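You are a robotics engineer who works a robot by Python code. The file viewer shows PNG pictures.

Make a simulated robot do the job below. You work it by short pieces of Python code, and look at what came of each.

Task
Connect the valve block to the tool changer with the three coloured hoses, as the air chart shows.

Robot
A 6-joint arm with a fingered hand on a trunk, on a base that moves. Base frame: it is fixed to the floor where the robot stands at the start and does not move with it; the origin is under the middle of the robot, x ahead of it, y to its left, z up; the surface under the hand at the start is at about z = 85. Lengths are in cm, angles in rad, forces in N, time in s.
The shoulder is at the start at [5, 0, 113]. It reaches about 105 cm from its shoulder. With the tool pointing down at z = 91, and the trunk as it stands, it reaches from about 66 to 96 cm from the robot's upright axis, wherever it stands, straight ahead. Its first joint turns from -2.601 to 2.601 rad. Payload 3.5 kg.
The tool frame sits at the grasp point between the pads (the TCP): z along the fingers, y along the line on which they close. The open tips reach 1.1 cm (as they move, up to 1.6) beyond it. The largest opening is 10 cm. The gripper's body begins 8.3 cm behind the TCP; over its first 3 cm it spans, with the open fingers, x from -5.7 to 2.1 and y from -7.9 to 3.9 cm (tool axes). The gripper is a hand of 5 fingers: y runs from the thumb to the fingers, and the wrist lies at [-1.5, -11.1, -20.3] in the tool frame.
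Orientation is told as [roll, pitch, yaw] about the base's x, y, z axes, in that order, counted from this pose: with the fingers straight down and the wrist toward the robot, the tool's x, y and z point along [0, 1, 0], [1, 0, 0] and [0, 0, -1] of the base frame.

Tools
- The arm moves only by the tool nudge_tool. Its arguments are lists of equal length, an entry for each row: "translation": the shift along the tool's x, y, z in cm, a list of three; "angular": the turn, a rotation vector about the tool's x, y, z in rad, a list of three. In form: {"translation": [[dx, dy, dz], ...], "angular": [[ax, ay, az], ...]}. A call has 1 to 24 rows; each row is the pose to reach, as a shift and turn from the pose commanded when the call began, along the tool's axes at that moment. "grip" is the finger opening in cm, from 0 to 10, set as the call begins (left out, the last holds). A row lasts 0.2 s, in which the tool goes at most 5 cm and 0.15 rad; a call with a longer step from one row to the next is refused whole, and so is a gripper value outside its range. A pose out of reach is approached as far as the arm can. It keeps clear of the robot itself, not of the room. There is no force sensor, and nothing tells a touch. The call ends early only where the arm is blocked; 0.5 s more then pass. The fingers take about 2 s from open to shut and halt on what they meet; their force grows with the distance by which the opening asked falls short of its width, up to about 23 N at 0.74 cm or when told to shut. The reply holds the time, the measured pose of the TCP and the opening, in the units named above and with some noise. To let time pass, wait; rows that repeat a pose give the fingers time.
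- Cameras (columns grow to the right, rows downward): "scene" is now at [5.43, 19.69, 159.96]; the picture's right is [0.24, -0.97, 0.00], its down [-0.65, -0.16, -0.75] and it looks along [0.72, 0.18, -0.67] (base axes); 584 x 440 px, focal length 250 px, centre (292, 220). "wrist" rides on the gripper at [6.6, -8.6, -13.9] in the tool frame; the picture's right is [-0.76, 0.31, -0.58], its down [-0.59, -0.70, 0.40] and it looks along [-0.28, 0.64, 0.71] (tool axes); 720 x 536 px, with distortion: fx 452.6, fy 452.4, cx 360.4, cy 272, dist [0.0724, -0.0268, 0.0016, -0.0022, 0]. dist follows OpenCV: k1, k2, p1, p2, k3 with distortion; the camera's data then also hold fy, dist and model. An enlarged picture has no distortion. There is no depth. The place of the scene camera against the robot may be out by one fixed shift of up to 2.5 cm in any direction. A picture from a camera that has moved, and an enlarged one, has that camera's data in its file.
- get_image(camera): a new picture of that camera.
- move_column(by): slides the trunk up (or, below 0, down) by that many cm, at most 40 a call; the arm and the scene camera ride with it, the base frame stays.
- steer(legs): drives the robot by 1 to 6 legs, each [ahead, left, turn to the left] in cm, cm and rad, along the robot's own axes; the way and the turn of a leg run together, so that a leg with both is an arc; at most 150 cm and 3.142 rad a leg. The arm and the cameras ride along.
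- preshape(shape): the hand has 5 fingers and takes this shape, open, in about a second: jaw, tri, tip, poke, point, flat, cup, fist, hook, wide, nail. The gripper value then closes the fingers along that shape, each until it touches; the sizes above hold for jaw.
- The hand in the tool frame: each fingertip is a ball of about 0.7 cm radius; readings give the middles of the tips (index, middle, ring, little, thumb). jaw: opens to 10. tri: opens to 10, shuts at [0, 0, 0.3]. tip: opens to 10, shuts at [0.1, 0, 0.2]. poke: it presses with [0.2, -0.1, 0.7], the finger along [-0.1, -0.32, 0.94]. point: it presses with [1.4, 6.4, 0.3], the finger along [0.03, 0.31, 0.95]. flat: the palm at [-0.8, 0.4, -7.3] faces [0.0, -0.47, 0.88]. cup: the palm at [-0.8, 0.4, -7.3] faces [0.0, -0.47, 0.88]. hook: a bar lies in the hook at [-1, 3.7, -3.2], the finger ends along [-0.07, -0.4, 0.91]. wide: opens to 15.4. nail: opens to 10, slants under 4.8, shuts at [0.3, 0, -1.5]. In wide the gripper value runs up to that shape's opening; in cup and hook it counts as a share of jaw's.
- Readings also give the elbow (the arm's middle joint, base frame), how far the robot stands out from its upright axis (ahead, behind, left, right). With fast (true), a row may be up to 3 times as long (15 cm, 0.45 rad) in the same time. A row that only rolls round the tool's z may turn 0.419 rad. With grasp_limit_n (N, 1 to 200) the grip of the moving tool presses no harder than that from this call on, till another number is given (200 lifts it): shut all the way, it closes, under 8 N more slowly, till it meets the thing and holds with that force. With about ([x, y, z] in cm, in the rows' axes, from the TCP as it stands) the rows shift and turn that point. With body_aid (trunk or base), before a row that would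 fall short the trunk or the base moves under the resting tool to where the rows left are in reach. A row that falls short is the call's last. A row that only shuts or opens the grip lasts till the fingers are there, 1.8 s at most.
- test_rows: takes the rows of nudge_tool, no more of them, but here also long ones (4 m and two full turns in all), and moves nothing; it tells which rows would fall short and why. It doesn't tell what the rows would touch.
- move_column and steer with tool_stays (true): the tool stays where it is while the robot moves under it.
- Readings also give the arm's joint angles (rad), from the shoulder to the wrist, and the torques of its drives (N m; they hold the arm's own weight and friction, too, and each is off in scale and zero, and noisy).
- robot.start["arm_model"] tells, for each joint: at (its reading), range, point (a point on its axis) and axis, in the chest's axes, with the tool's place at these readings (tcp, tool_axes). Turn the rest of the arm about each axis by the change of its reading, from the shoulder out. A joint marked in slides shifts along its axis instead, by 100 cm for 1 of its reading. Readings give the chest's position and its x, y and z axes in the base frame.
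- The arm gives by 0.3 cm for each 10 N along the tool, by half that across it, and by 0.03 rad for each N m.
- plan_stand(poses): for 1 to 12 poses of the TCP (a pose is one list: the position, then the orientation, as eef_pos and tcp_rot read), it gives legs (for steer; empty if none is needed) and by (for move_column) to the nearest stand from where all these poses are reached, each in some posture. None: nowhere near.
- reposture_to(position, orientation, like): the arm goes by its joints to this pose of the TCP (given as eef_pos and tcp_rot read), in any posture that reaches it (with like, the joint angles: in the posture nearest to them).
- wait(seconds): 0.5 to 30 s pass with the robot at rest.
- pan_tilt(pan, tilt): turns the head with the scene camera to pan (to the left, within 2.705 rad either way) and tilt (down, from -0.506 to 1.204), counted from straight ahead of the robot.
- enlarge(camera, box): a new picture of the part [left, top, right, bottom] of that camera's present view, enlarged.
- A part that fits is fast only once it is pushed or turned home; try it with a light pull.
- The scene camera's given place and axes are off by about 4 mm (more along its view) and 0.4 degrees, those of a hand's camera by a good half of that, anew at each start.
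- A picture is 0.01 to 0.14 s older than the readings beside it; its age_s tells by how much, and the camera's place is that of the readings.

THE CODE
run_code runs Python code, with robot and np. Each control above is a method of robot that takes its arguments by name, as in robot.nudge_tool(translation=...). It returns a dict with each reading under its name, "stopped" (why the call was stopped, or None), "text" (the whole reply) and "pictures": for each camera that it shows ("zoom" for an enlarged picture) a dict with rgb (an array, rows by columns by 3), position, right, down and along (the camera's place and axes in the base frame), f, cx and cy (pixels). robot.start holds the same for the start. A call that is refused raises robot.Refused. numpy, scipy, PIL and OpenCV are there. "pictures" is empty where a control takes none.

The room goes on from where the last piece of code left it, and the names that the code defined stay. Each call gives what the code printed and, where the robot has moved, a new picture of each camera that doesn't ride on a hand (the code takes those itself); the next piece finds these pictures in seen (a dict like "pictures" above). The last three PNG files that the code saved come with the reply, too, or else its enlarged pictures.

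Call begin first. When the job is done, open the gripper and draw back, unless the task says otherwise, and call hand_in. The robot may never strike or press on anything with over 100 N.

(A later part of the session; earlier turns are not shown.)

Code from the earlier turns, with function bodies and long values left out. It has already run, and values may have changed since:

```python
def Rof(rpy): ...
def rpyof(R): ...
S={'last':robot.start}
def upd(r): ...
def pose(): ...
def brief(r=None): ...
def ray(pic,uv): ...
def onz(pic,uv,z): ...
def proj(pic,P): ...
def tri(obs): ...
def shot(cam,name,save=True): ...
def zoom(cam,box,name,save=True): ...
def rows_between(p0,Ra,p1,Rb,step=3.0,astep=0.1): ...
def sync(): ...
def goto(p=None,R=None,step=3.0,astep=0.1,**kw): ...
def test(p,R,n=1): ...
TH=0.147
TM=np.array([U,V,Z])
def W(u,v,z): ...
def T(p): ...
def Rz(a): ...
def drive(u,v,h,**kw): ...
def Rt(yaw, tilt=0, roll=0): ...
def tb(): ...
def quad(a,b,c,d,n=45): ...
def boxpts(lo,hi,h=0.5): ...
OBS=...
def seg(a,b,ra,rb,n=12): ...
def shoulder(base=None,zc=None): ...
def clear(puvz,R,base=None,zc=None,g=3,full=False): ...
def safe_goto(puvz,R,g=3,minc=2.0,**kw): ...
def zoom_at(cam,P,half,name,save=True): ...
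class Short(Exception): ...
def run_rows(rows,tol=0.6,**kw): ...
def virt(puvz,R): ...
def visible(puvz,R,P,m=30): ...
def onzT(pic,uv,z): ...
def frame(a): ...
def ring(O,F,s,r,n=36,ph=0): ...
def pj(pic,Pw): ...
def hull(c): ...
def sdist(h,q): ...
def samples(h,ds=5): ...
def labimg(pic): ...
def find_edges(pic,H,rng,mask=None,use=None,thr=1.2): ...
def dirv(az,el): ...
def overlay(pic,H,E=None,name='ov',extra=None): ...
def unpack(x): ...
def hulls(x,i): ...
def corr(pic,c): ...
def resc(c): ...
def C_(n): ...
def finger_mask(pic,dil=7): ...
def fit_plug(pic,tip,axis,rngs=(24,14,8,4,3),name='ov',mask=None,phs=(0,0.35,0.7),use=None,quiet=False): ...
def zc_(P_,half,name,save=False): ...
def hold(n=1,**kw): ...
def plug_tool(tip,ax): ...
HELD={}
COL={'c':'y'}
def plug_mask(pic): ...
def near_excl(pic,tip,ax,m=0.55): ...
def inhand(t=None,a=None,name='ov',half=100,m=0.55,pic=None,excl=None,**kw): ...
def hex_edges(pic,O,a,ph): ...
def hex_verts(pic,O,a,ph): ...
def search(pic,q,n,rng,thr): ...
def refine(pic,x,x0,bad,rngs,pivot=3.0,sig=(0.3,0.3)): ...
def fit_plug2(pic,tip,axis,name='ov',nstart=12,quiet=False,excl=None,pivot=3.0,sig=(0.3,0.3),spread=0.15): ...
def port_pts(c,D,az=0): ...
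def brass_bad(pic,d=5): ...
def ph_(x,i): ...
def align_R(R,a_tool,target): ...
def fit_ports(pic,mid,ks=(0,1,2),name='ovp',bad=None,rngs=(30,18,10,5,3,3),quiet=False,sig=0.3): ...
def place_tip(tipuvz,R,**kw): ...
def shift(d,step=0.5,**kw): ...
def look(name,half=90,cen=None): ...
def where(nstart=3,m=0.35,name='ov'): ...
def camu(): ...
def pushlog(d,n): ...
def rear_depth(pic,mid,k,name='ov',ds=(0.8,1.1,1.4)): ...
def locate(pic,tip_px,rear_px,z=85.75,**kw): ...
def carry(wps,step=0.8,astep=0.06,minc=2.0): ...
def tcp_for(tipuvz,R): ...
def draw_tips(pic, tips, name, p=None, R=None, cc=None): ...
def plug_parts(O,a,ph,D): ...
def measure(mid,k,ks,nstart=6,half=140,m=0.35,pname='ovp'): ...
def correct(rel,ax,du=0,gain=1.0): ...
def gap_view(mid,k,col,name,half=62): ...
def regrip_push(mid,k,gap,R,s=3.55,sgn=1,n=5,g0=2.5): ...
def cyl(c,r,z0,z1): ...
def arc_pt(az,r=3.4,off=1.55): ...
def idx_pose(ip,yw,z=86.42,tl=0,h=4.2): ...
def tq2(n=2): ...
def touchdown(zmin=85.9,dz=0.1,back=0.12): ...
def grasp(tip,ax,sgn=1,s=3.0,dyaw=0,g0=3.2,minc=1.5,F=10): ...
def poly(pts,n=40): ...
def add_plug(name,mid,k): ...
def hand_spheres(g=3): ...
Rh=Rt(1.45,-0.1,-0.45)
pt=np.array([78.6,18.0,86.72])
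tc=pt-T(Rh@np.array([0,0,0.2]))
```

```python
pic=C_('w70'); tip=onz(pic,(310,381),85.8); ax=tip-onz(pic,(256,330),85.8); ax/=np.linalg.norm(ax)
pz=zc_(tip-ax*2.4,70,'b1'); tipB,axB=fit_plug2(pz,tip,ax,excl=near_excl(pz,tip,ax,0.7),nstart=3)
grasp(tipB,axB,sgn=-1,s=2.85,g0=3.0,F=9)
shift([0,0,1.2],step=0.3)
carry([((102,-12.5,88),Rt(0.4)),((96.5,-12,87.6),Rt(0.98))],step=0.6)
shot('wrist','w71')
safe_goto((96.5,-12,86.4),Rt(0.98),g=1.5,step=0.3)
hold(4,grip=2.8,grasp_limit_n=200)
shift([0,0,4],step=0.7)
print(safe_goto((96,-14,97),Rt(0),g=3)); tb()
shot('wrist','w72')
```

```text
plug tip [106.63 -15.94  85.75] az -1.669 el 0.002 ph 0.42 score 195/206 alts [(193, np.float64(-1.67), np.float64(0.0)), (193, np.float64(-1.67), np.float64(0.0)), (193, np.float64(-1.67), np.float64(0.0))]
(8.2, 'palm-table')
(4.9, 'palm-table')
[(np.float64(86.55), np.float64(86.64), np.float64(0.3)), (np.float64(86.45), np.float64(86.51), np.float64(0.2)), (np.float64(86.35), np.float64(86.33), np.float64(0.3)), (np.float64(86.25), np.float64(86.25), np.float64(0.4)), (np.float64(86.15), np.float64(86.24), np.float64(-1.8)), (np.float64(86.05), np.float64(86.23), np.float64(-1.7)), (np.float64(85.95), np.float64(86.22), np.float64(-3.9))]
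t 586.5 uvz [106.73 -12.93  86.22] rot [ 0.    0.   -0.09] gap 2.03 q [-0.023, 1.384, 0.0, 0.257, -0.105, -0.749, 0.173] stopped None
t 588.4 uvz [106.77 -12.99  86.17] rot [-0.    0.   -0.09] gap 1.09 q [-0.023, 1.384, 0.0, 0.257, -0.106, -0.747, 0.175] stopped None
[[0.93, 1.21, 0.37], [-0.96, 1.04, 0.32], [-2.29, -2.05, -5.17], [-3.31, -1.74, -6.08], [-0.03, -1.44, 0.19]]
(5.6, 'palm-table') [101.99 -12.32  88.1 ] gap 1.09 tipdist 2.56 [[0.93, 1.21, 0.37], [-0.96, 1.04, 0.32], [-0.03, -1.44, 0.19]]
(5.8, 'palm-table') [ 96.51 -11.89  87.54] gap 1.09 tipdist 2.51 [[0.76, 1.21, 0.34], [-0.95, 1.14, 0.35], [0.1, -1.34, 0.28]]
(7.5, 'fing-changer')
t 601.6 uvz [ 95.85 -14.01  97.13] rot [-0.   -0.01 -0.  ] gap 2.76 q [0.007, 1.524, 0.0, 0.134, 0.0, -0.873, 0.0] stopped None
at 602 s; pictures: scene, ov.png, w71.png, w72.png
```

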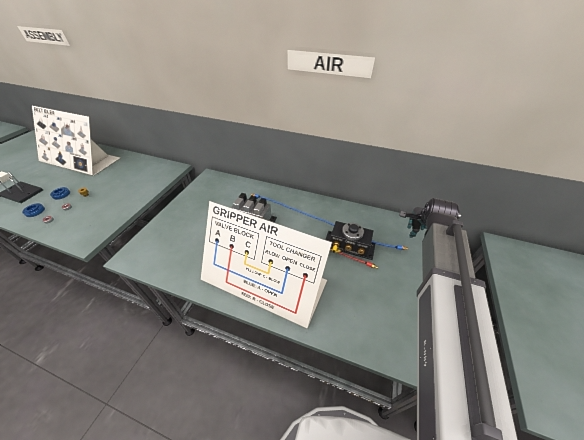

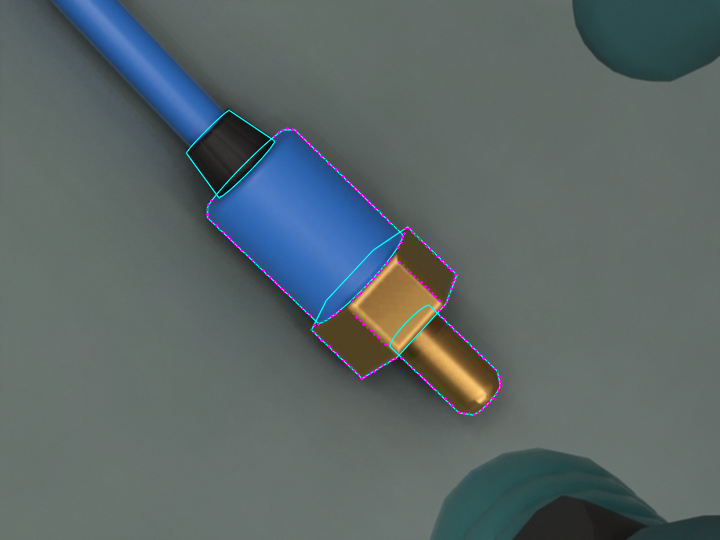

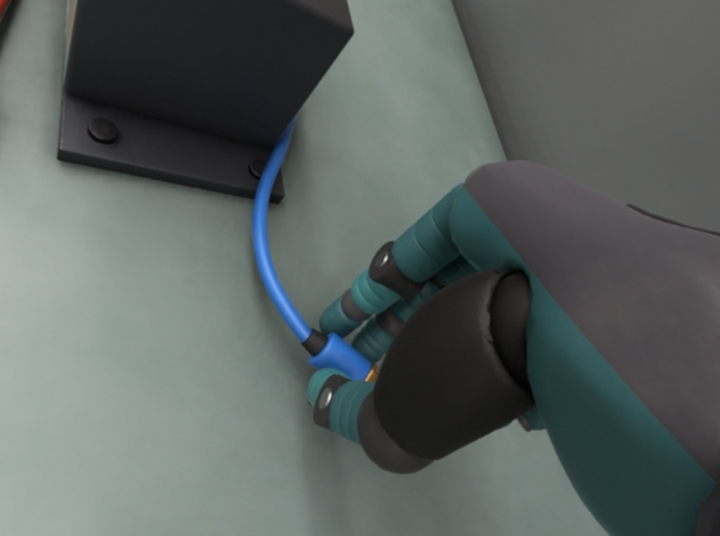

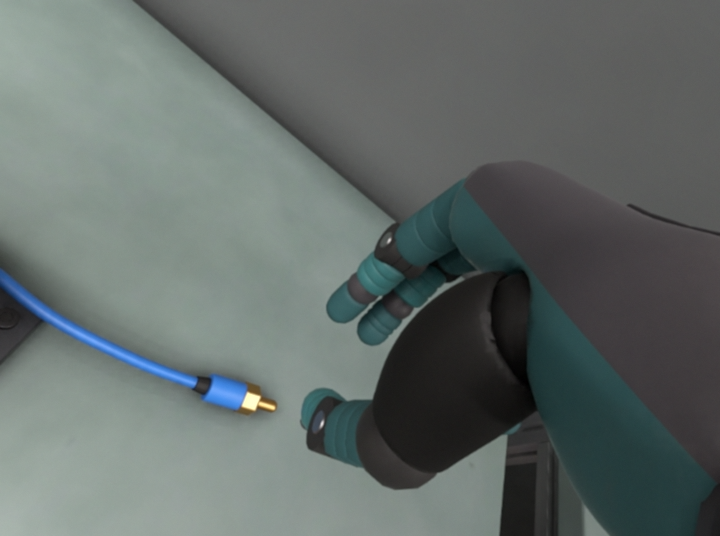

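```python
pic=C_('w72'); tip=onz(pic,(276,406),85.8); ax=tip-onz(pic,(196,383),85.8); ax/=np.linalg.norm(ax)
pz=zc_(tip-ax*2.4,70,'b1'); tipB,axB=fit_plug2(pz,tip,ax,excl=near_excl(pz,tip,ax,0.7),nstart=3)
g=T(tipB-axB*3); azB=np.arctan2(T(axB)[1],T(axB)[0]); print(g,azB)
def j6(puvz,R,base,zc):
    Rm=TM@R; wr=np.array(puvz)+Rm@[-1.5,-11.1,-20.3]; b=wr-shoulder(base,zc); return round(float(np.arccos(b@(Rm@[0,0.6014,0.799])/np.linalg.norm(b))),3)
for base in[(18.6,-15.6,0),(20,-8,0),(20,-2,0)]:
    for d in(0,0.15,0.3):
        R=Rt(azB-np.pi/2+d); print(base,d,clear((g[0],g[1],86.2),R,base,120.2),j6((g[0],g[1],86.2),R,base,120.2))
```

```text
plug tip [ 97.47 -15.96  85.61] az -1.323 el -0.047 ph 0.37 score 223/235 alts [(217, np.float64(-1.32), np.float64(-0.05)), (217, np.float64(-1.32), np.float64(-0.05)), (217, np.float64(-1.32), np.float64(-0.05))]
[ 96.74 -13.06  85.75] -1.3234033842488837
(18.6, -15.6, 0) 0 L=84.9 palm-table 4.5 palm-changer 6.7 fing-changer 8.5 thumb-changer 9.0 2.045
(18.6, -15.6, 0) 0.15 L=84.3 palm-table 4.5 palm-changer 6.6 thumb-changer 8.7 fing-changer 8.8 2.023
(18.6, -15.6, 0) 0.3 L=83.5 palm-table 4.5 palm-changer 6.4 thumb-changer 8.3 wrist-changer 8.8 1.991
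(20, -8, 0) 0 L=83.2 palm-table 4.5 palm-changer 6.7 fing-changer 8.5 thumb-changer 9.0 2.029
(20, -8, 0) 0.15 L=82.5 palm-table 4.5 palm-changer 6.6 thumb-changer 8.7 fing-changer 8.8 2.0
(20, -8, 0) 0.3 L=81.6 palm-table 4.5 palm-changer 6.4 thumb-changer 8.3 wrist-changer 8.8 1.96
(20, -2, 0) 0 L=83.5 palm-table 4.5 palm-changer 6.7 fing-changer 8.5 thumb-changer 9.0 2.015
(20, -2, 0) 0.15 L=82.7 palm-table 4.5 palm-changer 6.6 thumb-changer 8.7 fing-changer 8.8 1.98
(20, -2, 0) 0.3 L=81.6 palm-table 4.5 palm-changer 6.4 thumb-changer 8.3 wrist-changer 8.8 1.935
at 602 s; pictures: ov.png
```

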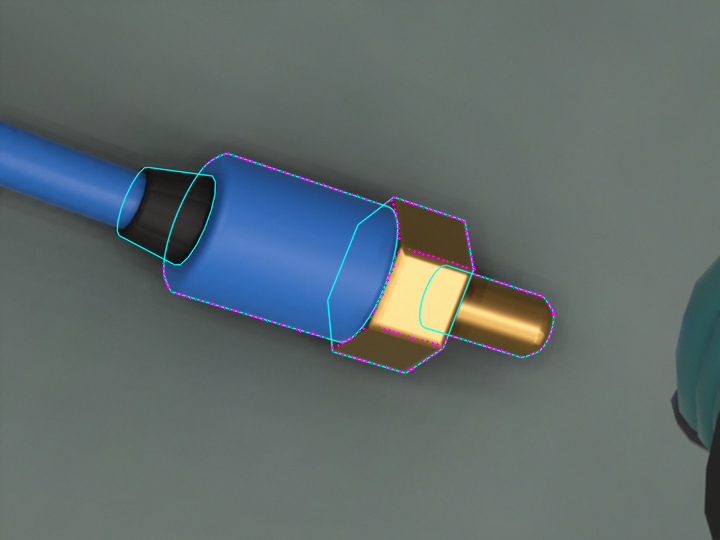

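```python
print(safe_goto((92,-12,99),Rt(-0.8),g=3))
drive(19.3,-5.5,0.0,tool_stays=True)
upd(robot.move_column(by=-4.5,tool_stays=True)); sync(); tb(); print(S['last']['chest position'])
x_,y_,hd=S['last']['robot x, y, heading']; b_=T([x_,y_,0]); base=(b_[0],b_[1],hd-TH); zc=S['last']['chest position'][2]
for d,rl in[(0,0.15),(0.05,0.13),(0.1,0.12),(0.1,0.15),(0.15,0.1)]:
    R=Rt(azB-np.pi/2+d,0,rl)
    print(d,rl,clear((g[0],g[1],86.3),R),j6((g[0],g[1],86.3),R,base,zc),j6((g[0],g[1],89),R,base,zc),test(W(g[0],g[1],86.3),R).split('\n')[0][:150],'|',test(W(g[0],g[1],89),R).split('\n')[0][:150])
```

```text
(10.1, 'thumb-changer')
base uv [19.03 -5.24] h 0.005 stopped None
t 607.7 uvz [ 91.95 -11.82  98.99] rot [ 0.   0.  -0.8] gap 2.76 q [0.002, 1.63, 0.0, 0.112, -0.482, -1.192, 0.885] stopped None
[19.44, -2.28, 115.94]
0 0.15 L=80.5 palm-table 4.2 palm-changer 6.7 fing-changer 8.5 thumb-changer 9.0 1.944 1.977 every row is in reach | every row is in reach
0.05 0.13 L=80.7 palm-table 4.3 palm-changer 6.8 fing-changer 8.6 thumb-changer 8.9 1.954 1.987 every row is in reach | every row is in reach
0.1 0.12 L=80.7 palm-table 4.3 palm-changer 6.9 fing-changer 8.7 thumb-changer 8.8 1.954 1.987 every row is in reach | every row is in reach
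0.1 0.15 L=80.1 palm-table 4.2 palm-changer 6.9 fing-changer 8.7 thumb-changer 8.8 1.928 1.961 every row is in reach | every row is in reach
0.15 0.1 L=80.9 palm-table 4.4 palm-changer 6.8 thumb-changer 8.7 fing-changer 8.8 1.96 1.993 every row is in reach | every row is in reach
at 608 s; pictures: scene
```

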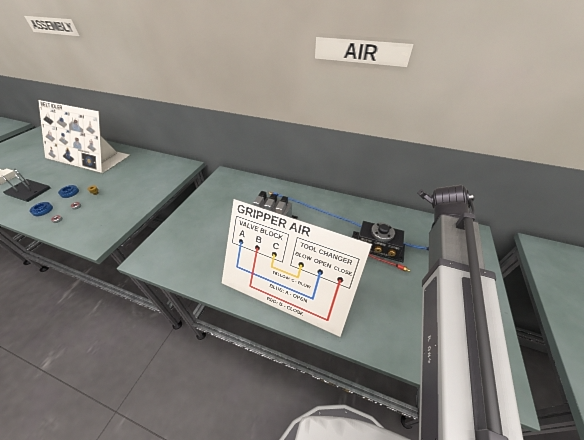

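```python
ywB=azB-np.pi/2+0.08
print(safe_goto((93,-12,96),Rt(-1.9,0,0.3),g=3,step=2,astep=0.08))
print(safe_goto((96.3,-13,90.5),Rt(ywB,0,0.3),g=3,step=1.5,astep=0.08)); tb()
pz=zc_(tipB-axB*2.4,85,'b1'); tipB,axB=fit_plug2(pz,tipB+[0,0,0.15],axB,excl=near_excl(pz,tipB,axB,0.8),nstart=3)
shot('wrist','w73')
```

```text
(8.8, 'thumb-changer')
(7.7, 'palm-changer')
t 613.9 uvz [ 96.29 -12.9   90.52] rot [ 0.    0.3  -2.81] gap 2.76 q [0.07, 1.536, 0.0, 0.284, -0.134, -1.857, 2.733] stopped None
plug tip [ 97.44 -16.09  85.62] az -1.322 el -0.053 ph 0.36 score 221/240 alts [(217, np.float64(-1.32), np.float64(-0.05)), (216, np.float64(-1.32), np.float64(-0.05)), (216, np.float64(-1.32), np.float64(-0.05))]
at 614 s; pictures: scene, ov.png, w73.png
```

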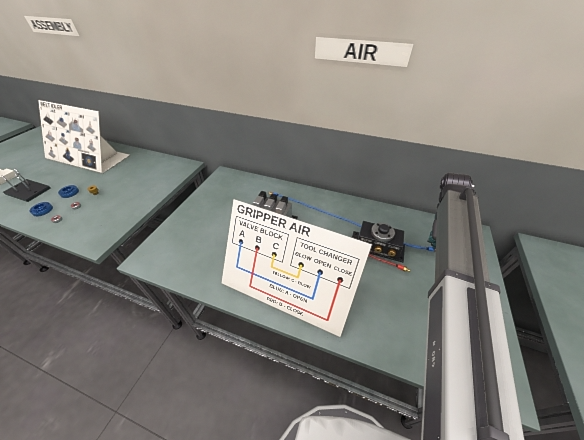

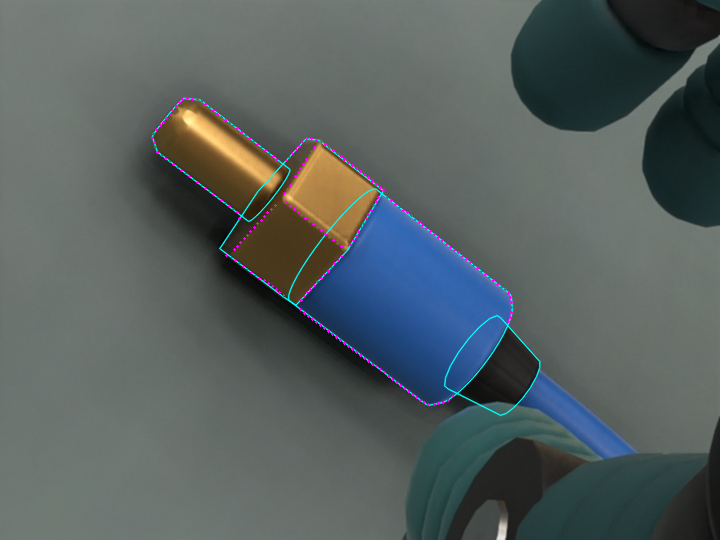

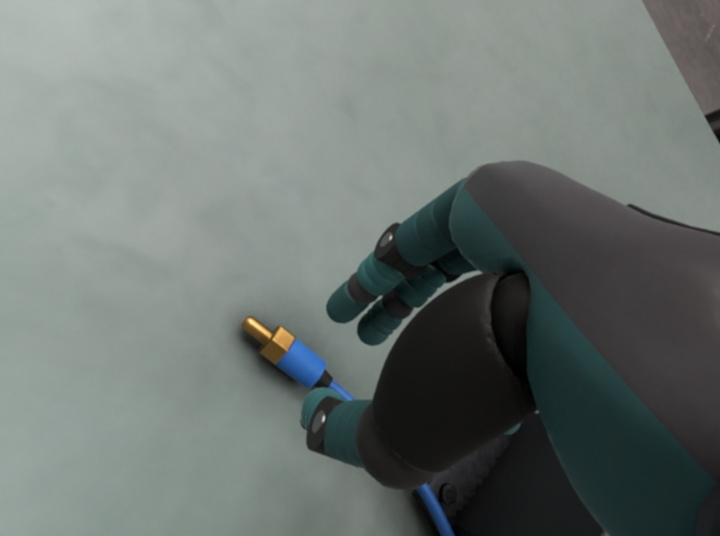

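```python
Rg=Rt(ywB,0,0.135)
g=T(tipB-axB*3.0)-T(Rg@np.array([0,0,0.4])); 
print(safe_goto((g[0],g[1],88),Rg,g=2.8,step=0.8,astep=0.04))
print(safe_goto((g[0],g[1],86.85),Rg,g=2.8,step=0.5)); tb()
hold(3,grip=1.9); touchdown(back=0.12); tb()
hold(grip=0,grasp_limit_n=11); r=hold(4); tb(); print(r['fingertips'])
HELD['t']=np.array([3.0,0.2,0.55]); HELD['a']=np.array([1.,0.08,0.04])
inhand(nstart=3,name='ov0')
carry([((g[0]-0.2,g[1],87.6),Rt(ywB,0,0.17)),((g[0]-0.4,g[1]+0.5,89.5),Rt(ywB,0,0.25))],step=0.3,astep=0.02)
inhand(nstart=3,name='ov1')
```

```text
(6.0, 'palm-table')
(4.8, 'palm-table')
t 616.4 uvz [ 96.48 -13.21  87.05] rot [ 0.    0.14 -2.81] gap 2.76 q [0.054, 1.48, 0.0, 0.323, -0.194, -1.953, 2.738] stopped None
[(np.float64(86.75), np.float64(86.85), np.float64(-0.7)), (np.float64(86.65), np.float64(86.79), np.float64(-0.5)), (np.float64(86.55), np.float64(86.67), np.float64(-0.6)), (np.float64(86.45), np.float64(86.47), np.float64(-0.3)), (np.float64(86.35), np.float64(86.25), np.float64(0.6)), (np.float64(86.25), np.float64(86.22), np.float64(-1.8)), (np.float64(86.15), np.float64(86.49), np.float64(-3.8))]
t 622.1 uvz [ 96.62 -13.09  86.38] rot [-0.    0.14 -2.81] gap 1.89 q [0.054, 1.473, 0.0, 0.325, -0.192, -1.948, 2.737] stopped None
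t 624.0 uvz [ 96.67 -13.08  86.34] rot [ 0.    0.14 -2.81] gap 1.43 q [0.054, 1.473, 0.0, 0.325, -0.194, -1.946, 2.738] stopped None
[[0.78, 1.42, 0.31], [-0.89, 1.17, 0.34], [-2.28, -1.89, -5.2], [-3.12, -1.75, -6.08], [0.0, -1.16, 0.19]]
plug tip [ 97.28 -16.15  85.78] az -1.355 el -0.030 ph -0.60 score 218/234 alts [(211, np.float64(-1.36), np.float64(-0.03)), (211, np.float64(-1.36), np.float64(-0.03)), (211, np.float64(-1.36), np.float64(-0.03))]
in tool: tip [3.11 0.48 0.5 ] axis [0.993, 0.114, 0.015]
(4.5, 'palm-table') [ 96.51 -13.22  87.61] gap 1.38 tipdist 2.59 [[0.78, 1.42, 0.31], [-0.89, 1.17, 0.34], [-0.03, -1.3, 0.18]]
(5.7, 'palm-table') [ 96.22 -12.73  89.57] gap 1.35 tipdist 2.59 [[0.78, 1.42, 0.31], [-0.89, 1.17, 0.34], [-0.03, -1.3, 0.18]]
plug tip [ 96.88 -15.47  88.76] az -1.327 el -0.032 ph 0.49 score 216/233 alts [(210, np.float64(-1.33), np.float64(-0.03)), (210, np.float64(-1.33), np.float64(-0.03)), (198, np.float64(-1.33), np.float64(-0.04))]
in tool: tip [2.81 0.45 0.72] axis [0.996, 0.087, 0.01]
at 627 s; pictures: scene, ov0.png, ov1.png
```

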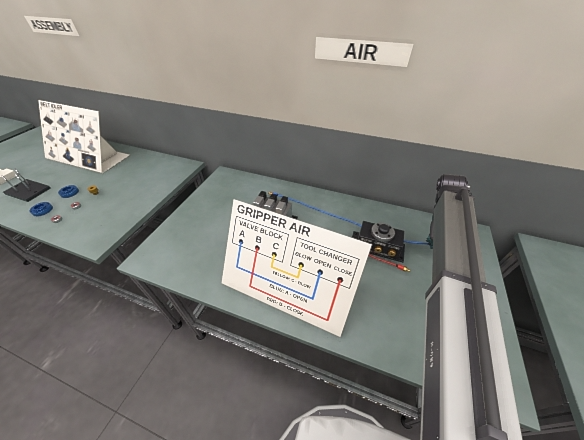

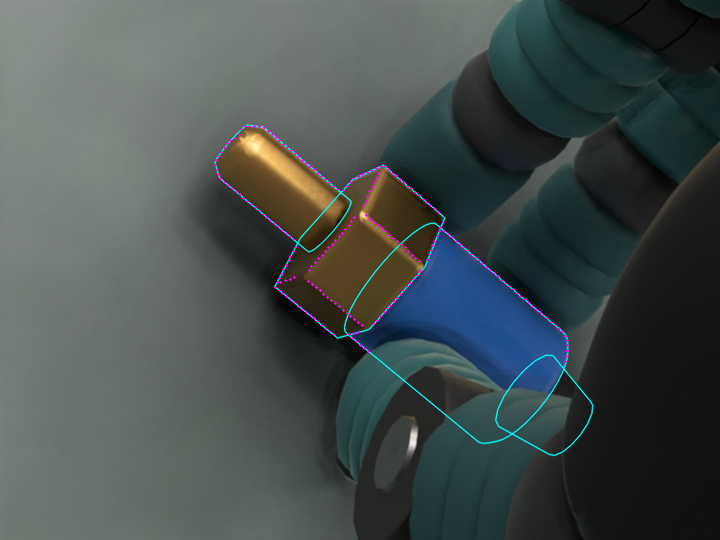

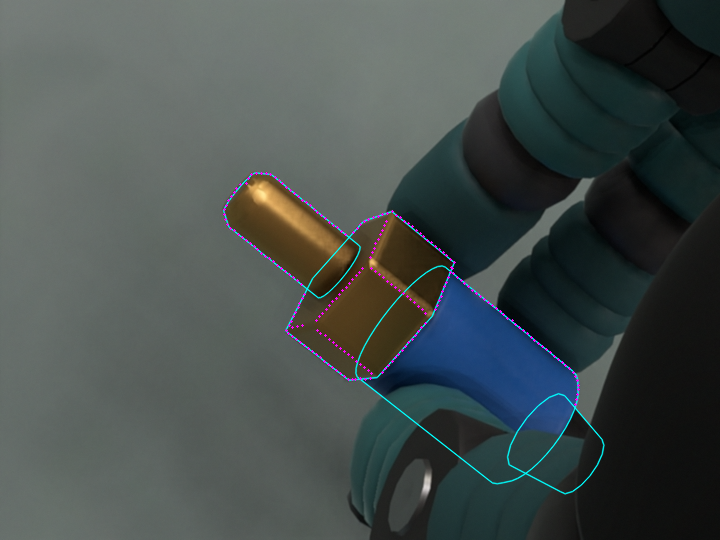

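```python
carry([((97.5,-8,94),Rt(-2.8,0,0.45)),((98,0,101),Rt(-2.75,0,0.55))],step=0.8,astep=0.04)
shot('wrist','w74')
carry([((93,12,104),Rt(-2.6,0,0.55))],step=0.8,astep=0.04)
inhand(nstart=3); shot('wrist','w75')
```

```text
(4.8, 'palm-changer') [97.39 -8.01 94.09] gap 1.35 tipdist 2.59 [[0.78, 1.42, 0.31], [-0.89, 1.17, 0.34], [-0.03, -1.3, 0.18]]
(3.6, 'fing-changer') [ 97.82   0.16 100.93] gap 1.35 tipdist 2.59 [[0.78, 1.42, 0.31], [-0.89, 1.17, 0.34], [-0.03, -1.3, 0.18]]
(4.6, 'fing-changer') [ 92.86  12.1  104.  ] gap 1.35 tipdist 2.53 [[0.79, 1.29, 0.35], [-0.89, 1.17, 0.34], [-0.03, -1.3, 0.18]]
plug tip [ 94.47   9.55 103.31] az -1.088 el -0.040 ph -0.23 score 211/232 alts [(205, np.float64(-1.09), np.float64(-0.04)), (202, np.float64(-1.09), np.float64(-0.04)), (202, np.float64(-1.09), np.float64(-0.04))]
in tool: tip [3.   0.31 0.63] axis [0.998, 0.07, 0.008]
at 637 s; pictures: scene, w74.png, ov.png, w75.png
```

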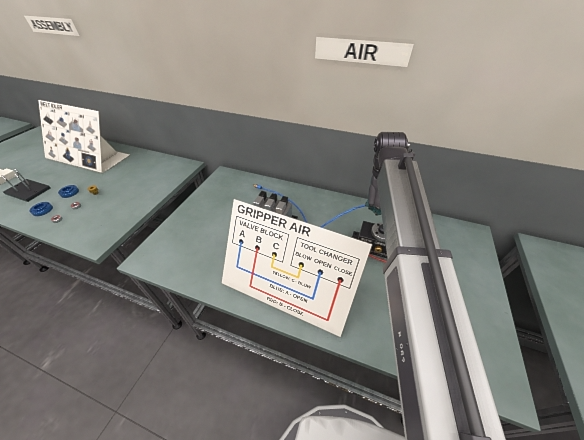

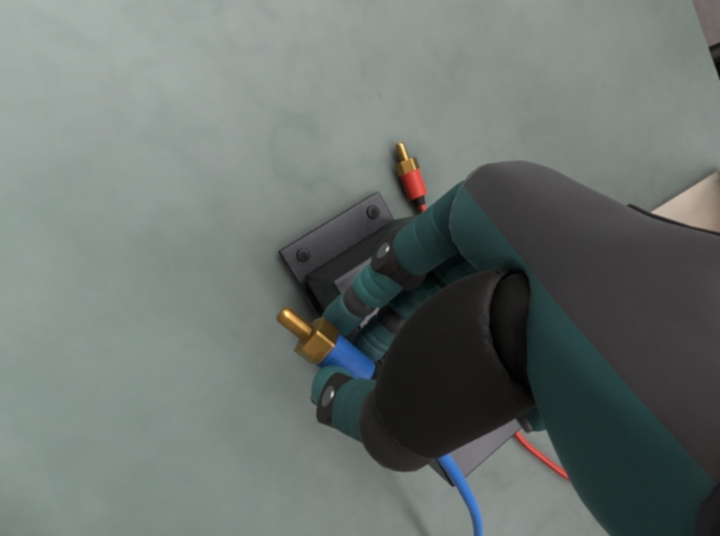

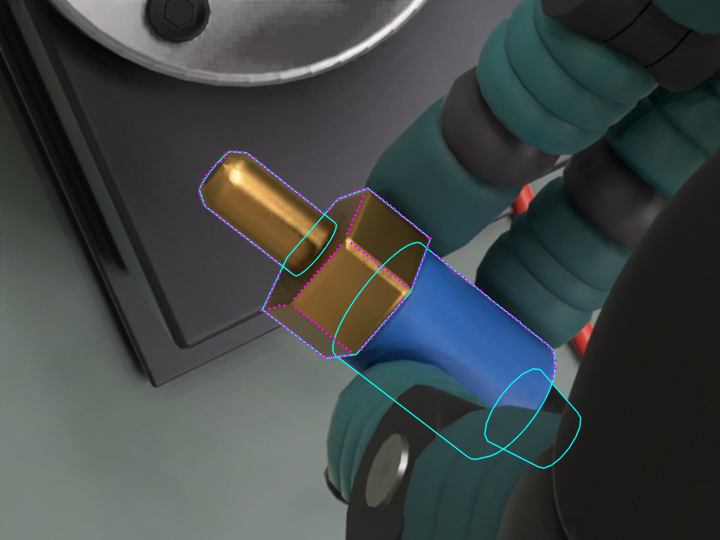

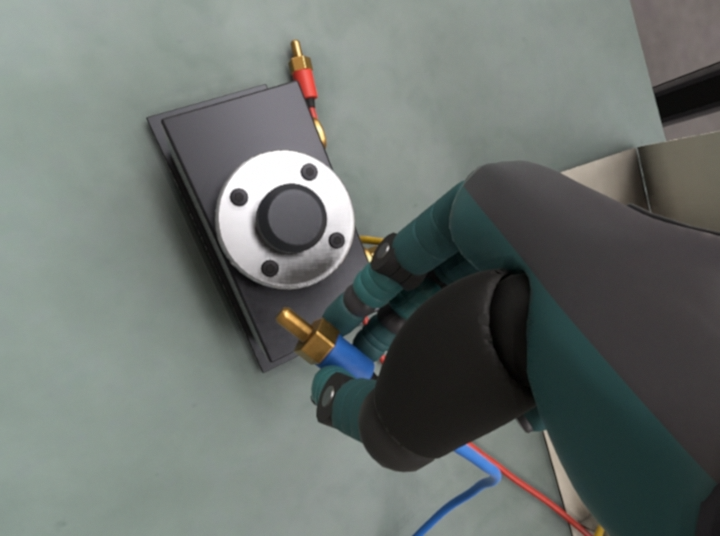

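```python
carry([((85,9,102),Rt(-2.3,0,0.6)),((80,6,97),Rt(-1.95,0,0.68))],step=0.8,astep=0.04)
zoom_at('scene',W(88,25,90),70,'s12')
inhand(nstart=3,name='ov0')
carry([((79.5,5.5,92.5),Rt(-1.65,0,0.72))],step=0.6,astep=0.04)
inhand(nstart=3,name='ov1'); shot('wrist','w76')
```

```text
(5.2, 'fing-changer') [ 85.02   9.11 102.02] gap 1.02 tipdist 2.50 [[0.88, 1.33, 0.37], [-0.79, 1.14, 0.36], [0.03, -1.27, 0.26]]
(5.4, 'fing-changer') [79.95  6.08 97.01] gap 0.02 tipdist 0.71 [[0.94, 0.45, 0.05], [-0.84, 0.39, 0.23], [0.03, -0.29, 0.16]]
Traceback (most recent call last):
  File "code126", line 2, in <module>
    carry([((85,9,102),Rt(-2.3,0,0.6)),((80,6,97),Rt(-1.95,0,0.68))],step=0.8,astep=0.04)
    ~~~~~^^^^^^^^^^^^^^^^^^^^^^^^^^^^^^^^^^^^^^^^^^^^^^^^^^^^^^^^^^^^^^^^^^^^^^^^^^^^^^^^
  File "code55", line 6, in carry
    if d<1.9: raise Exception('lost')
              ^^^^^^^^^^^^^^^^^^^^^^^
Exception: lost
at 642 s; pictures: scene
```

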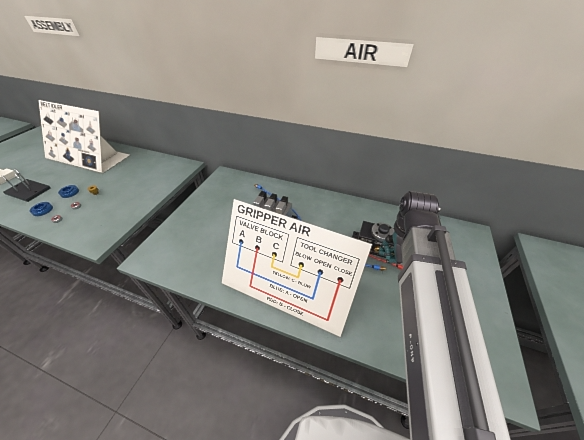

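```python
shot('wrist','w76')
zoom_at('scene',W(88,25,90),70,'s12')
hold(3,grip=3,grasp_limit_n=200)
print(safe_goto((81,-2,102),Rt(-0.6,0,0.3),g=3,step=2))
print(safe_goto((82,0,100),Rt(1.2,0,0),g=3,step=2)); tb()
shot('wrist','w77')
```

```text
(6.3, 'fing-changer')
(6.4, 'fing-changer')
t 651.2 uvz [ 81.88  -0.03 100.01] rot [0.  0.  1.2] gap 3.02 q [0.106, 1.653, 0.0, 0.079, 0.621, -1.477, -1.306] stopped None
at 651 s; pictures: scene, w76.png, s12.png, w77.png
```

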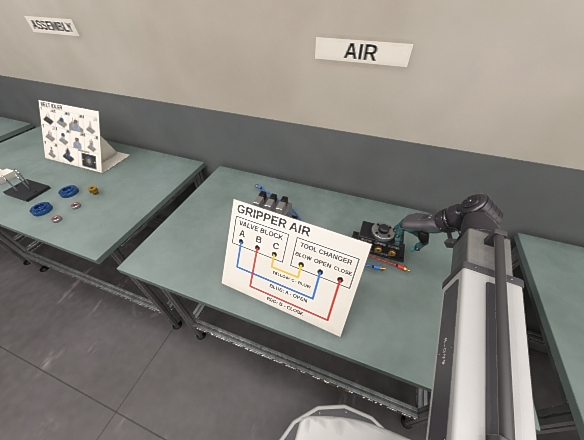

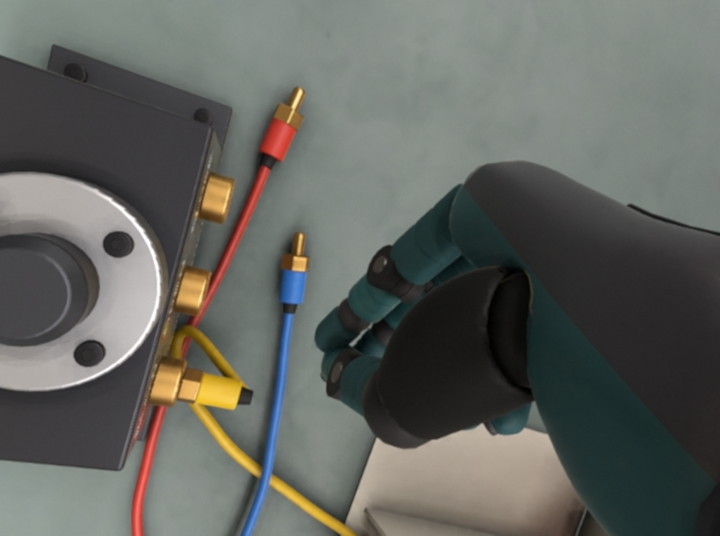

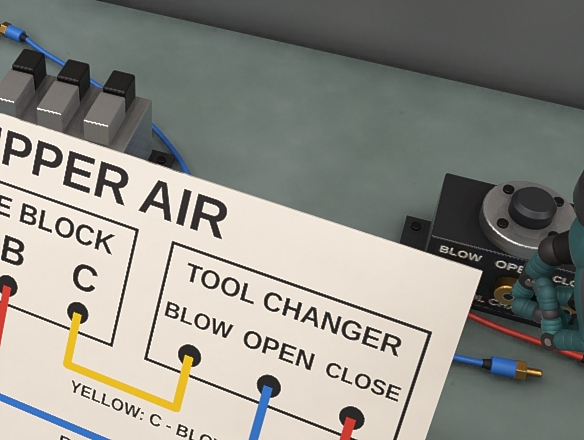

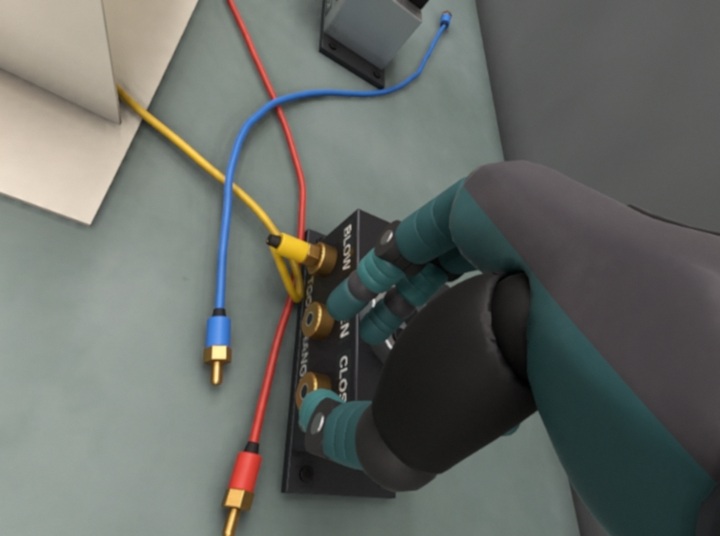

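```python
pic=C_('w77'); tip=onz(pic,(216,384),85.8); ax=tip-onz(pic,(219,308),85.9); ax/=np.linalg.norm(ax)
pz=zc_(tip-ax*2.4,70,'b1'); tipB,axB=fit_plug2(pz,tip,ax,excl=near_excl(pz,tip,ax,0.7),nstart=3)
g=T(tipB-axB*2.95); azB=np.arctan2(T(axB)[1],T(axB)[0]); print(g,azB)
print('left plug',T(onz(pic,(446,15),85.8)),T(onz(pic,(443,28),85.8)))
for base in[(19,-5.2,0),(19,-12,0),(19,-20,0)]:
  for d,rl in[(0,0),(0,0.06),(0.1,0),(0.2,0)]:
    R=Rt(azB-np.pi/2+d,0,rl); print(base,d,rl,clear((g[0],g[1],86.2),R,base,121,2.4),j6((g[0],g[1],86.2),R,base,121))
```

```text
plug tip [81.58  2.42 85.7 ] az -1.433 el -0.014 ph 0.20 score 221/234 alts [(217, np.float64(-1.43), np.float64(-0.01)), (217, np.float64(-1.43), np.float64(-0.01)), (217, np.float64(-1.43), np.float64(-0.01))]
[81.17  5.34 85.74] -1.4325926523767567
left plug [108.24  66.29  85.8 ] [107.15  62.    85.8 ]
(19, -5.2, 0) 0 0 L=70.7 thumb-changer -1.3 palm-changer 0.7 palm-plugY2 1.2 boom-chart 1.2 2.008
(19, -5.2, 0) 0 0.06 L=69.4 thumb-changer -0.9 boom-chart 1.1 palm-plugY2 1.3 palm-changer 1.4 1.954
(19, -5.2, 0) 0.1 0 L=70.6 thumb-changer -1.2 boom-chart 0.4 palm-changer 0.9 palm-plugY2 1.3 2.009
(19, -5.2, 0) 0.2 0 L=70.4 thumb-changer -1.1 boom-chart -0.3 palm-changer 1.1 palm-plugY2 1.2 2.005
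(19, -12, 0) 0 0 L=72.4 thumb-changer -1.3 palm-changer 0.7 palm-plugY2 1.2 wrist-changer 1.6 2.007
(19, -12, 0) 0 0.06 L=71.0 thumb-changer -0.9 palm-plugY2 1.3 palm-changer 1.4 wrist-changer 2.3 1.952
(19, -12, 0) 0.1 0 L=72.3 thumb-changer -1.2 palm-changer 0.9 palm-plugY2 1.3 wrist-changer 1.8 2.013
(19, -12, 0) 0.2 0 L=72.2 thumb-changer -1.1 palm-changer 1.1 palm-plugY2 1.2 boom-chart 1.7 2.014
(19, -20, 0) 0 0 L=75.0 thumb-changer -1.3 palm-changer 0.7 palm-plugY2 1.2 wrist-changer 1.6 2.0
(19, -20, 0) 0 0.06 L=73.7 thumb-changer -0.9 palm-plugY2 1.3 palm-changer 1.4 wrist-changer 2.3 1.947
(19, -20, 0) 0.1 0 L=75.1 thumb-changer -1.2 palm-changer 0.9 palm-plugY2 1.3 wrist-changer 1.8 2.012
(19, -20, 0) 0.2 0 L=75.1 thumb-changer -1.1 palm-changer 1.1 palm-plugY2 1.2 wrist-changer 2.1 2.019
at 651 s; pictures: ov.png
```

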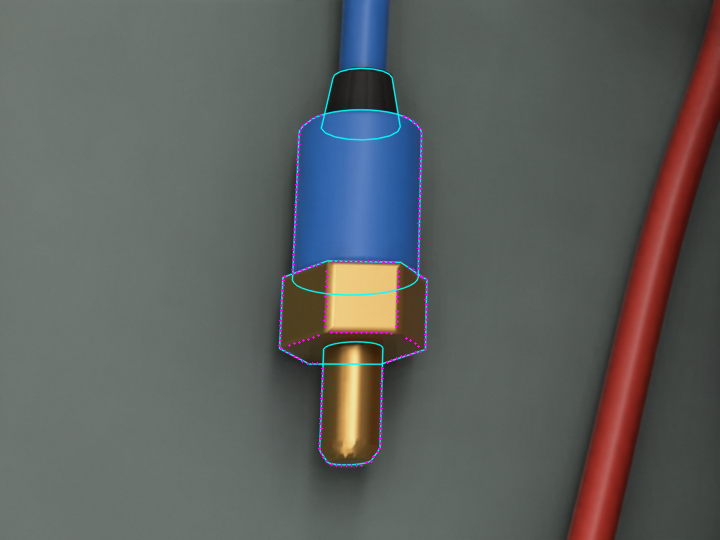

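```python
for base in[(19,-5.2,0),(17,-15,0),(16,-22,0)]:
  for d,rl in[(0,0),(0.2,0),(0.2,-0.1),(0.35,-0.1)]:
    R=Rt(azB+np.pi/2+d,0,rl); print(base,d,rl,clear((g[0],g[1],86.3),R,base,116,2.4),'|| dest',clear((76.5,-1,86.3),Rt(0.7,0,rl),base,116,2.4))
for base in[(17,-15,0),(16,-22,0),(16,-30,0)]:
  for az in(-1.4,-1.2,-1.0):
    R=Rt(az-np.pi/2); print(base,az,clear((76.5,-1,86.2),R,base,121,2.4),j6((76.5,-1,86.2),R,base,121))
```

```text
(19, -5.2, 0) 0 0 L=47.9 fing-changer 0.3 palm-changer 1.4 fing-plugY2 2.8 boom-chart 3.4 || dest L=46.1 palm-table 4.5 fing-changer 5.1 palm-changer 5.5 fing-plugY2 8.3
(19, -5.2, 0) 0.2 0 L=48.4 fing-changer 0.2 palm-changer 0.7 fing-plugY2 2.2 palm-plugY2 4.4 || dest L=46.1 palm-table 4.5 fing-changer 5.1 palm-changer 5.5 fing-plugY2 8.3
(19, -5.2, 0) 0.2 -0.1 L=46.8 fing-changer 0.5 palm-changer 1.2 fing-plugY2 2.4 cam-chart 4.2 || dest L=45.0 palm-table 4.6 fing-changer 5.4 palm-changer 6.0 fing-plugY2 8.7
(19, -5.2, 0) 0.35 -0.1 L=47.6 fing-changer 0.6 palm-changer 0.7 fing-plugY2 2.0 palm-table 4.6 || dest L=45.0 palm-table 4.6 fing-changer 5.4 palm-changer 6.0 fing-plugY2 8.7
(17, -15, 0) 0 0 L=52.2 fing-changer 0.3 palm-changer 1.4 fing-plugY2 2.8 boom-chart 3.7 || dest L=48.2 palm-table 4.5 fing-changer 5.1 palm-changer 5.5 fing-plugY2 8.3
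(17, -15, 0) 0.2 0 L=52.3 fing-changer 0.2 palm-changer 0.7 fing-plugY2 2.2 palm-plugY2 4.4 || dest L=48.2 palm-table 4.5 fing-changer 5.1 palm-changer 5.5 fing-plugY2 8.3
(17, -15, 0) 0.2 -0.1 L=50.6 fing-changer 0.5 palm-changer 1.2 fing-plugY2 2.4 cam-chart 4.2 || dest L=46.8 palm-table 4.6 fing-changer 5.4 palm-changer 6.0 fing-plugY2 8.7
(17, -15, 0) 0.35 -0.1 L=51.1 fing-changer 0.6 palm-changer 0.7 fing-plugY2 2.0 palm-table 4.6 || dest L=46.8 palm-table 4.6 fing-changer 5.4 palm-changer 6.0 fing-plugY2 8.7
(16, -22, 0) 0 0 L=55.8 fing-changer 0.3 palm-changer 1.4 fing-plugY2 2.8 boom-chart 3.8 || dest L=50.5 palm-table 4.5 fing-changer 5.1 palm-changer 5.5 fing-plugY2 8.3
(16, -22, 0) 0.2 0 L=55.7 fing-changer 0.2 palm-changer 0.7 fing-plugY2 2.2 palm-plugY2 4.4 || dest L=50.5 palm-table 4.5 fing-changer 5.1 palm-changer 5.5 fing-plugY2 8.3
(16, -22, 0) 0.2 -0.1 L=53.9 fing-changer 0.5 palm-changer 1.2 fing-plugY2 2.4 cam-chart 4.2 || dest L=49.0 palm-table 4.6 fing-changer 5.4 palm-changer 6.0 fing-plugY2 8.7
(16, -22, 0) 0.35 -0.1 L=54.2 fing-changer 0.6 palm-changer 0.7 fing-plugY2 2.0 palm-table 4.6 || dest L=49.0 palm-table 4.6 fing-changer 5.4 palm-changer 6.0 fing-plugY2 8.7
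(17, -15, 0) -1.4 L=68.9 thumb-changer 3.2 palm-table 4.5 palm-changer 4.8 wrist-changer 4.8 2.002
(17, -15, 0) -1.2 L=68.7 thumb-changer 3.3 palm-table 4.5 wrist-changer 4.9 palm-changer 4.9 2.001
(17, -15, 0) -1.0 L=68.0 thumb-changer 3.7 boom-chart 4.0 palm-table 4.5 wrist-changer 5.2 1.982
(16, -22, 0) -1.4 L=71.9 thumb-changer 3.2 palm-table 4.5 palm-changer 4.8 wrist-changer 4.8 2.002
(16, -22, 0) -1.2 L=71.9 thumb-changer 3.3 palm-table 4.5 wrist-changer 4.9 palm-changer 4.9 2.013
(16, -22, 0) -1.0 L=71.4 thumb-changer 3.7 palm-table 4.5 wrist-changer 5.2 palm-changer 5.3 2.004
(16, -30, 0) -1.4 L=75.0 thumb-changer 3.2 palm-table 4.5 palm-changer 4.8 wrist-changer 4.8 1.995
(16, -30, 0) -1.2 L=75.2 thumb-changer 3.3 palm-table 4.5 wrist-changer 4.9 palm-changer 4.9 2.018
(16, -30, 0) -1.0 L=74.9 thumb-changer 3.7 palm-table 4.5 wrist-changer 5.2 palm-changer 5.3 2.02
at 651 s; pictures: none, as the robot has not moved
```

```python
upd(robot.move_column(by=4.8,tool_stays=True)); sync()
drive(12,-14,0.005,tool_stays=True); tb(); print(S['last']['chest position'])
Rg=Rt(azB+np.pi/2+0.05,0,-0.18); gg=T(tipB-axB*2.85)-T(Rg@np.array([0,0,0.4]))
print(clear((gg[0],gg[1],86.5),Rg,g=2.3), clear((76,-2,86.6),Rt(0.8,0,-0.1),g=1.5))
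print(safe_goto((gg[0]-1.5,gg[1],94),Rg,g=2.3,grip=2.3,step=1.5))
print(safe_goto((gg[0]-0.4,gg[1],89),Rg,g=2.3,step=1,minc=0.8)); tb()
pz=zc_(tipB-axB*2.4,100,'b1',True)
print(proj(pz,[tipB,tipB-axB*4.9]))
```

```text
base uv [ 12.23 -13.9 ] h 0.007 stopped None
t 655.6 uvz [ 82.04  -0.09 100.14] rot [0.  0.  1.2] gap 3.02 q [-0.044, 1.567, 0.0, 0.145, 0.6, -1.321, -1.227] stopped None
[13.93, -12.08, 120.61]
L=54.4 fing-changer 1.2 palm-changer 2.2 fing-plugY2 2.9 cam-chart 3.7 L=52.9 palm-table 4.9 fing-changer 6.5 palm-changer 6.6 fing-plugY2 10.2
Traceback (most recent call last):
  File "code130", line 6, in <module>
    print(safe_goto((gg[0]-1.5,gg[1],94),Rg,g=2.3,grip=2.3,step=1.5))
          ~~~~~~~~~^^^^^^^^^^^^^^^^^^^^^^^^^^^^^^^^^^^^^^^^^^^^^^^^^
  File "code14", line 9, in safe_goto
    if worst[0]<minc: raise Exception('clearance %s'%(worst,))
                      ^^^^^^^^^^^^^^^^^^^^^^^^^^^^^^^^^^^^^^^^
Exception: clearance (-0.9, 'cam-chart')
at 656 s; pictures: scene
```

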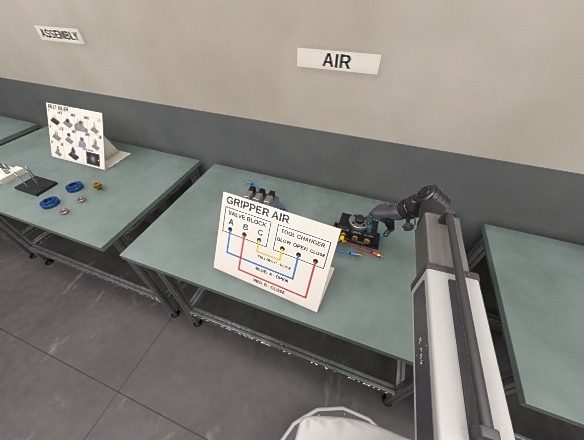

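```python
print(safe_goto((79,-5,93),Rt(0.4,0,-0.1),g=2.3,grip=2.3,step=1.5))
print(safe_goto((80,-2,88.6),Rg,g=2.3,step=1.2))
print(safe_goto((gg[0]-0.3,gg[1],88.3),Rg,g=2.3,step=1,minc=0.8)); tb()
pz=zc_(tipB-axB*3.4,100,'b1',True)
print(proj(pz,[tipB,tipB-axB*4.9]))
```

```text
(5.0, 'fing-changer')
(3.2, 'fing-changer')
(1.9, 'fing-changer')
t 661.4 uvz [80.85  5.32 88.22] rot [-0.   -0.18  0.19] gap 2.32 q [-0.286, 1.302, 0.0, 0.059, -0.162, -0.483, 0.216] stopped None
[[566.02 423.58]
 [245.55 188.76]]
at 661 s; pictures: scene, b1.png
```

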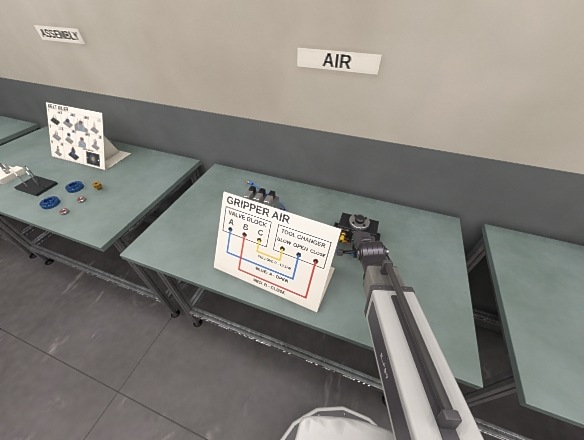

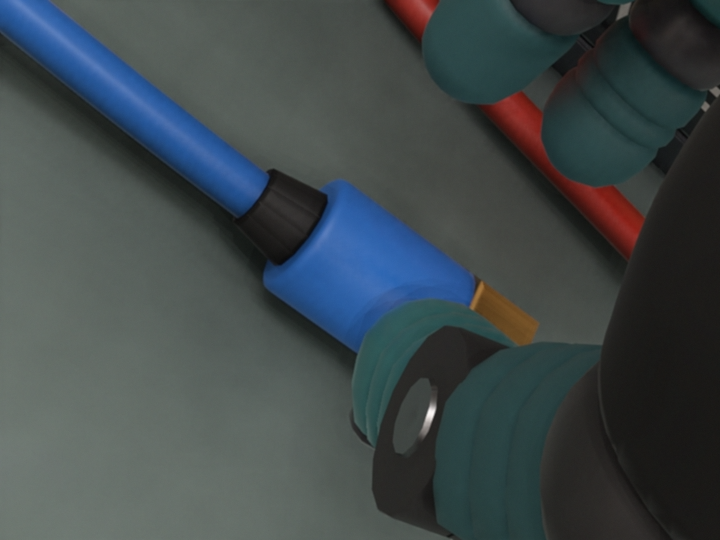

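```python
print(safe_goto((gg[0],gg[1],86.55),Rg,g=2.3,step=0.5,minc=0.8)); tb()
hold(grip=0,grasp_limit_n=7); hold(4); print(S['last']['finger_gap'],S['last']['fingertips'])
carry([((79,1.5,86.65),Rt(0.25,0,-0.15)),((75.5,-3,86.65),Rt(0.5,0,-0.15)),((76.5,-2,86.6),Rt(0.9,0,-0.15))],step=0.5,astep=0.04,minc=0.8)
shot('wrist','w78')
hold(4,grip=2.6,grasp_limit_n=200); shift([0,0,3.5],step=0.7)
print(safe_goto((78,-7,95),Rt(0.9),g=3,step=1.5)); tb()
shot('wrist','w79')
```

```text
(1.2, 'fing-changer')
t 662.5 uvz [81.15  5.35 86.64] rot [ 0.   -0.18  0.19] gap 2.3 q [-0.284, 1.272, 0.0, 0.068, -0.169, -0.456, 0.223] stopped None
1.27 [[0.87, 1.36, 0.27], [-0.88, 1.29, 0.36], [-2.31, -1.97, -5.32], [-3.14, -1.88, -6.13], [-0.02, -1.28, 0.15]]
(1.9, 'fing-changer') [78.97  1.54 86.59] gap 1.19 tipdist 2.46 [[0.87, 1.36, 0.27], [-0.88, 1.07, 0.34], [0.0, -1.25, 0.34]]
(3.7, 'fing-changer') [75.47 -3.04 86.74] gap 1.14 tipdist 2.46 [[0.87, 1.36, 0.27], [-0.88, 1.07, 0.34], [0.0, -1.25, 0.34]]
(4.8, 'palm-table') [76.47 -2.11 86.78] gap 1.2 tipdist 2.40 [[0.87, 1.36, 0.27], [-1.01, 0.99, 0.32], [0.0, -1.22, 0.24]]
(6.6, 'fing-changer')
t 677.0 uvz [78.05 -6.78 95.04] rot [ 0.  -0.   0.9] gap 2.78 q [0.052, 1.475, 0.0, 0.075, 0.574, -1.131, -1.103] stopped None
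at 677 s; pictures: scene, w78.png, w79.png
```

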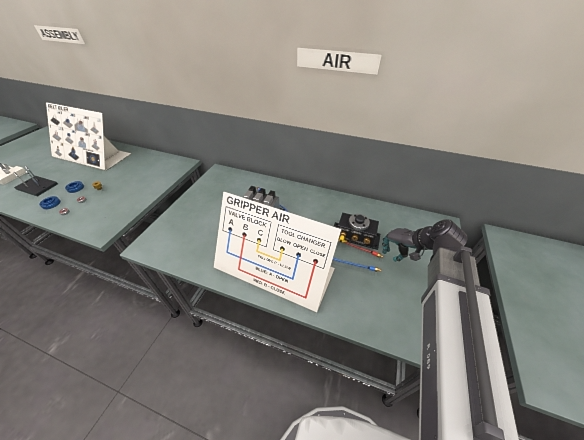

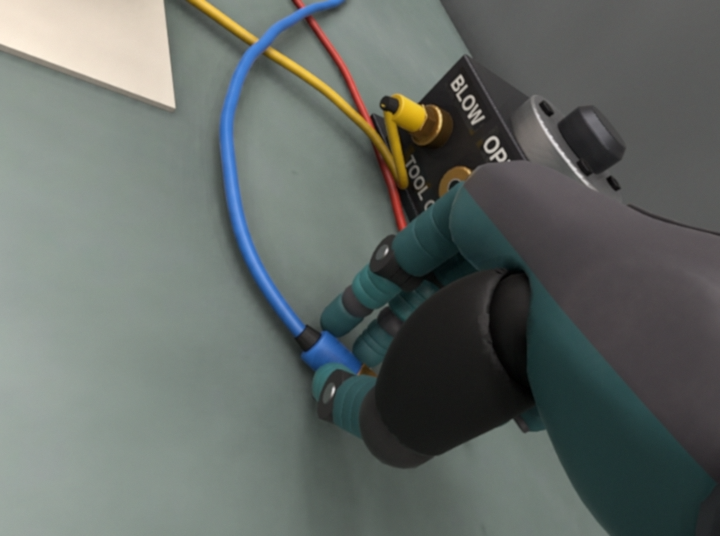

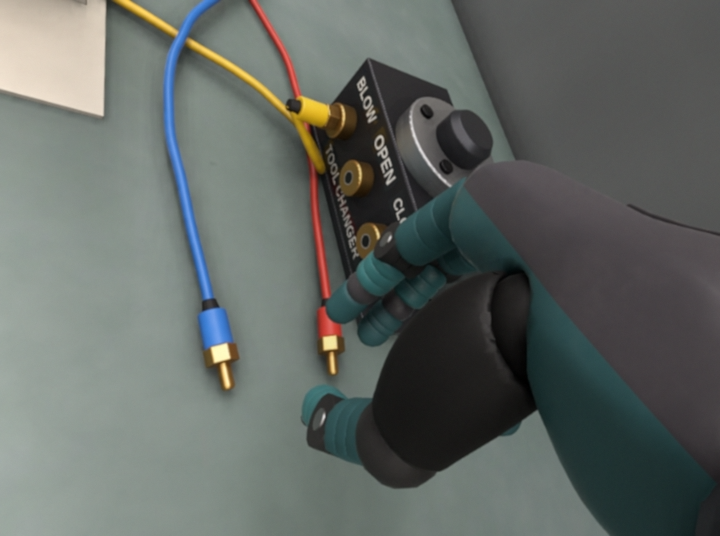

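```python
import inspect
print(pose(), tb())
```

```text
t 677.0 uvz [78.05 -6.78 95.04] rot [ 0.  -0.   0.9] gap 2.78 q [0.052, 1.475, 0.0, 0.075, 0.574, -1.131, -1.103] stopped None
(array([78.2 ,  4.72, 95.04]), array([[-0.87,  0.5 , -0.  ],
       [ 0.5 ,  0.87,  0.  ],
       [ 0.  ,  0.  , -1.  ]])) None
at 677 s; pictures: none, as the robot has not moved
```

```python
shot('scene','s80'); shot('wrist','w80'); print(list(OBS.keys()), BASE if 'BASE' in globals() else None)
```

```text
['chart', 'valve', 'changer', 'plugY2'] None
at 677 s; pictures: s80.png, w80.png
```

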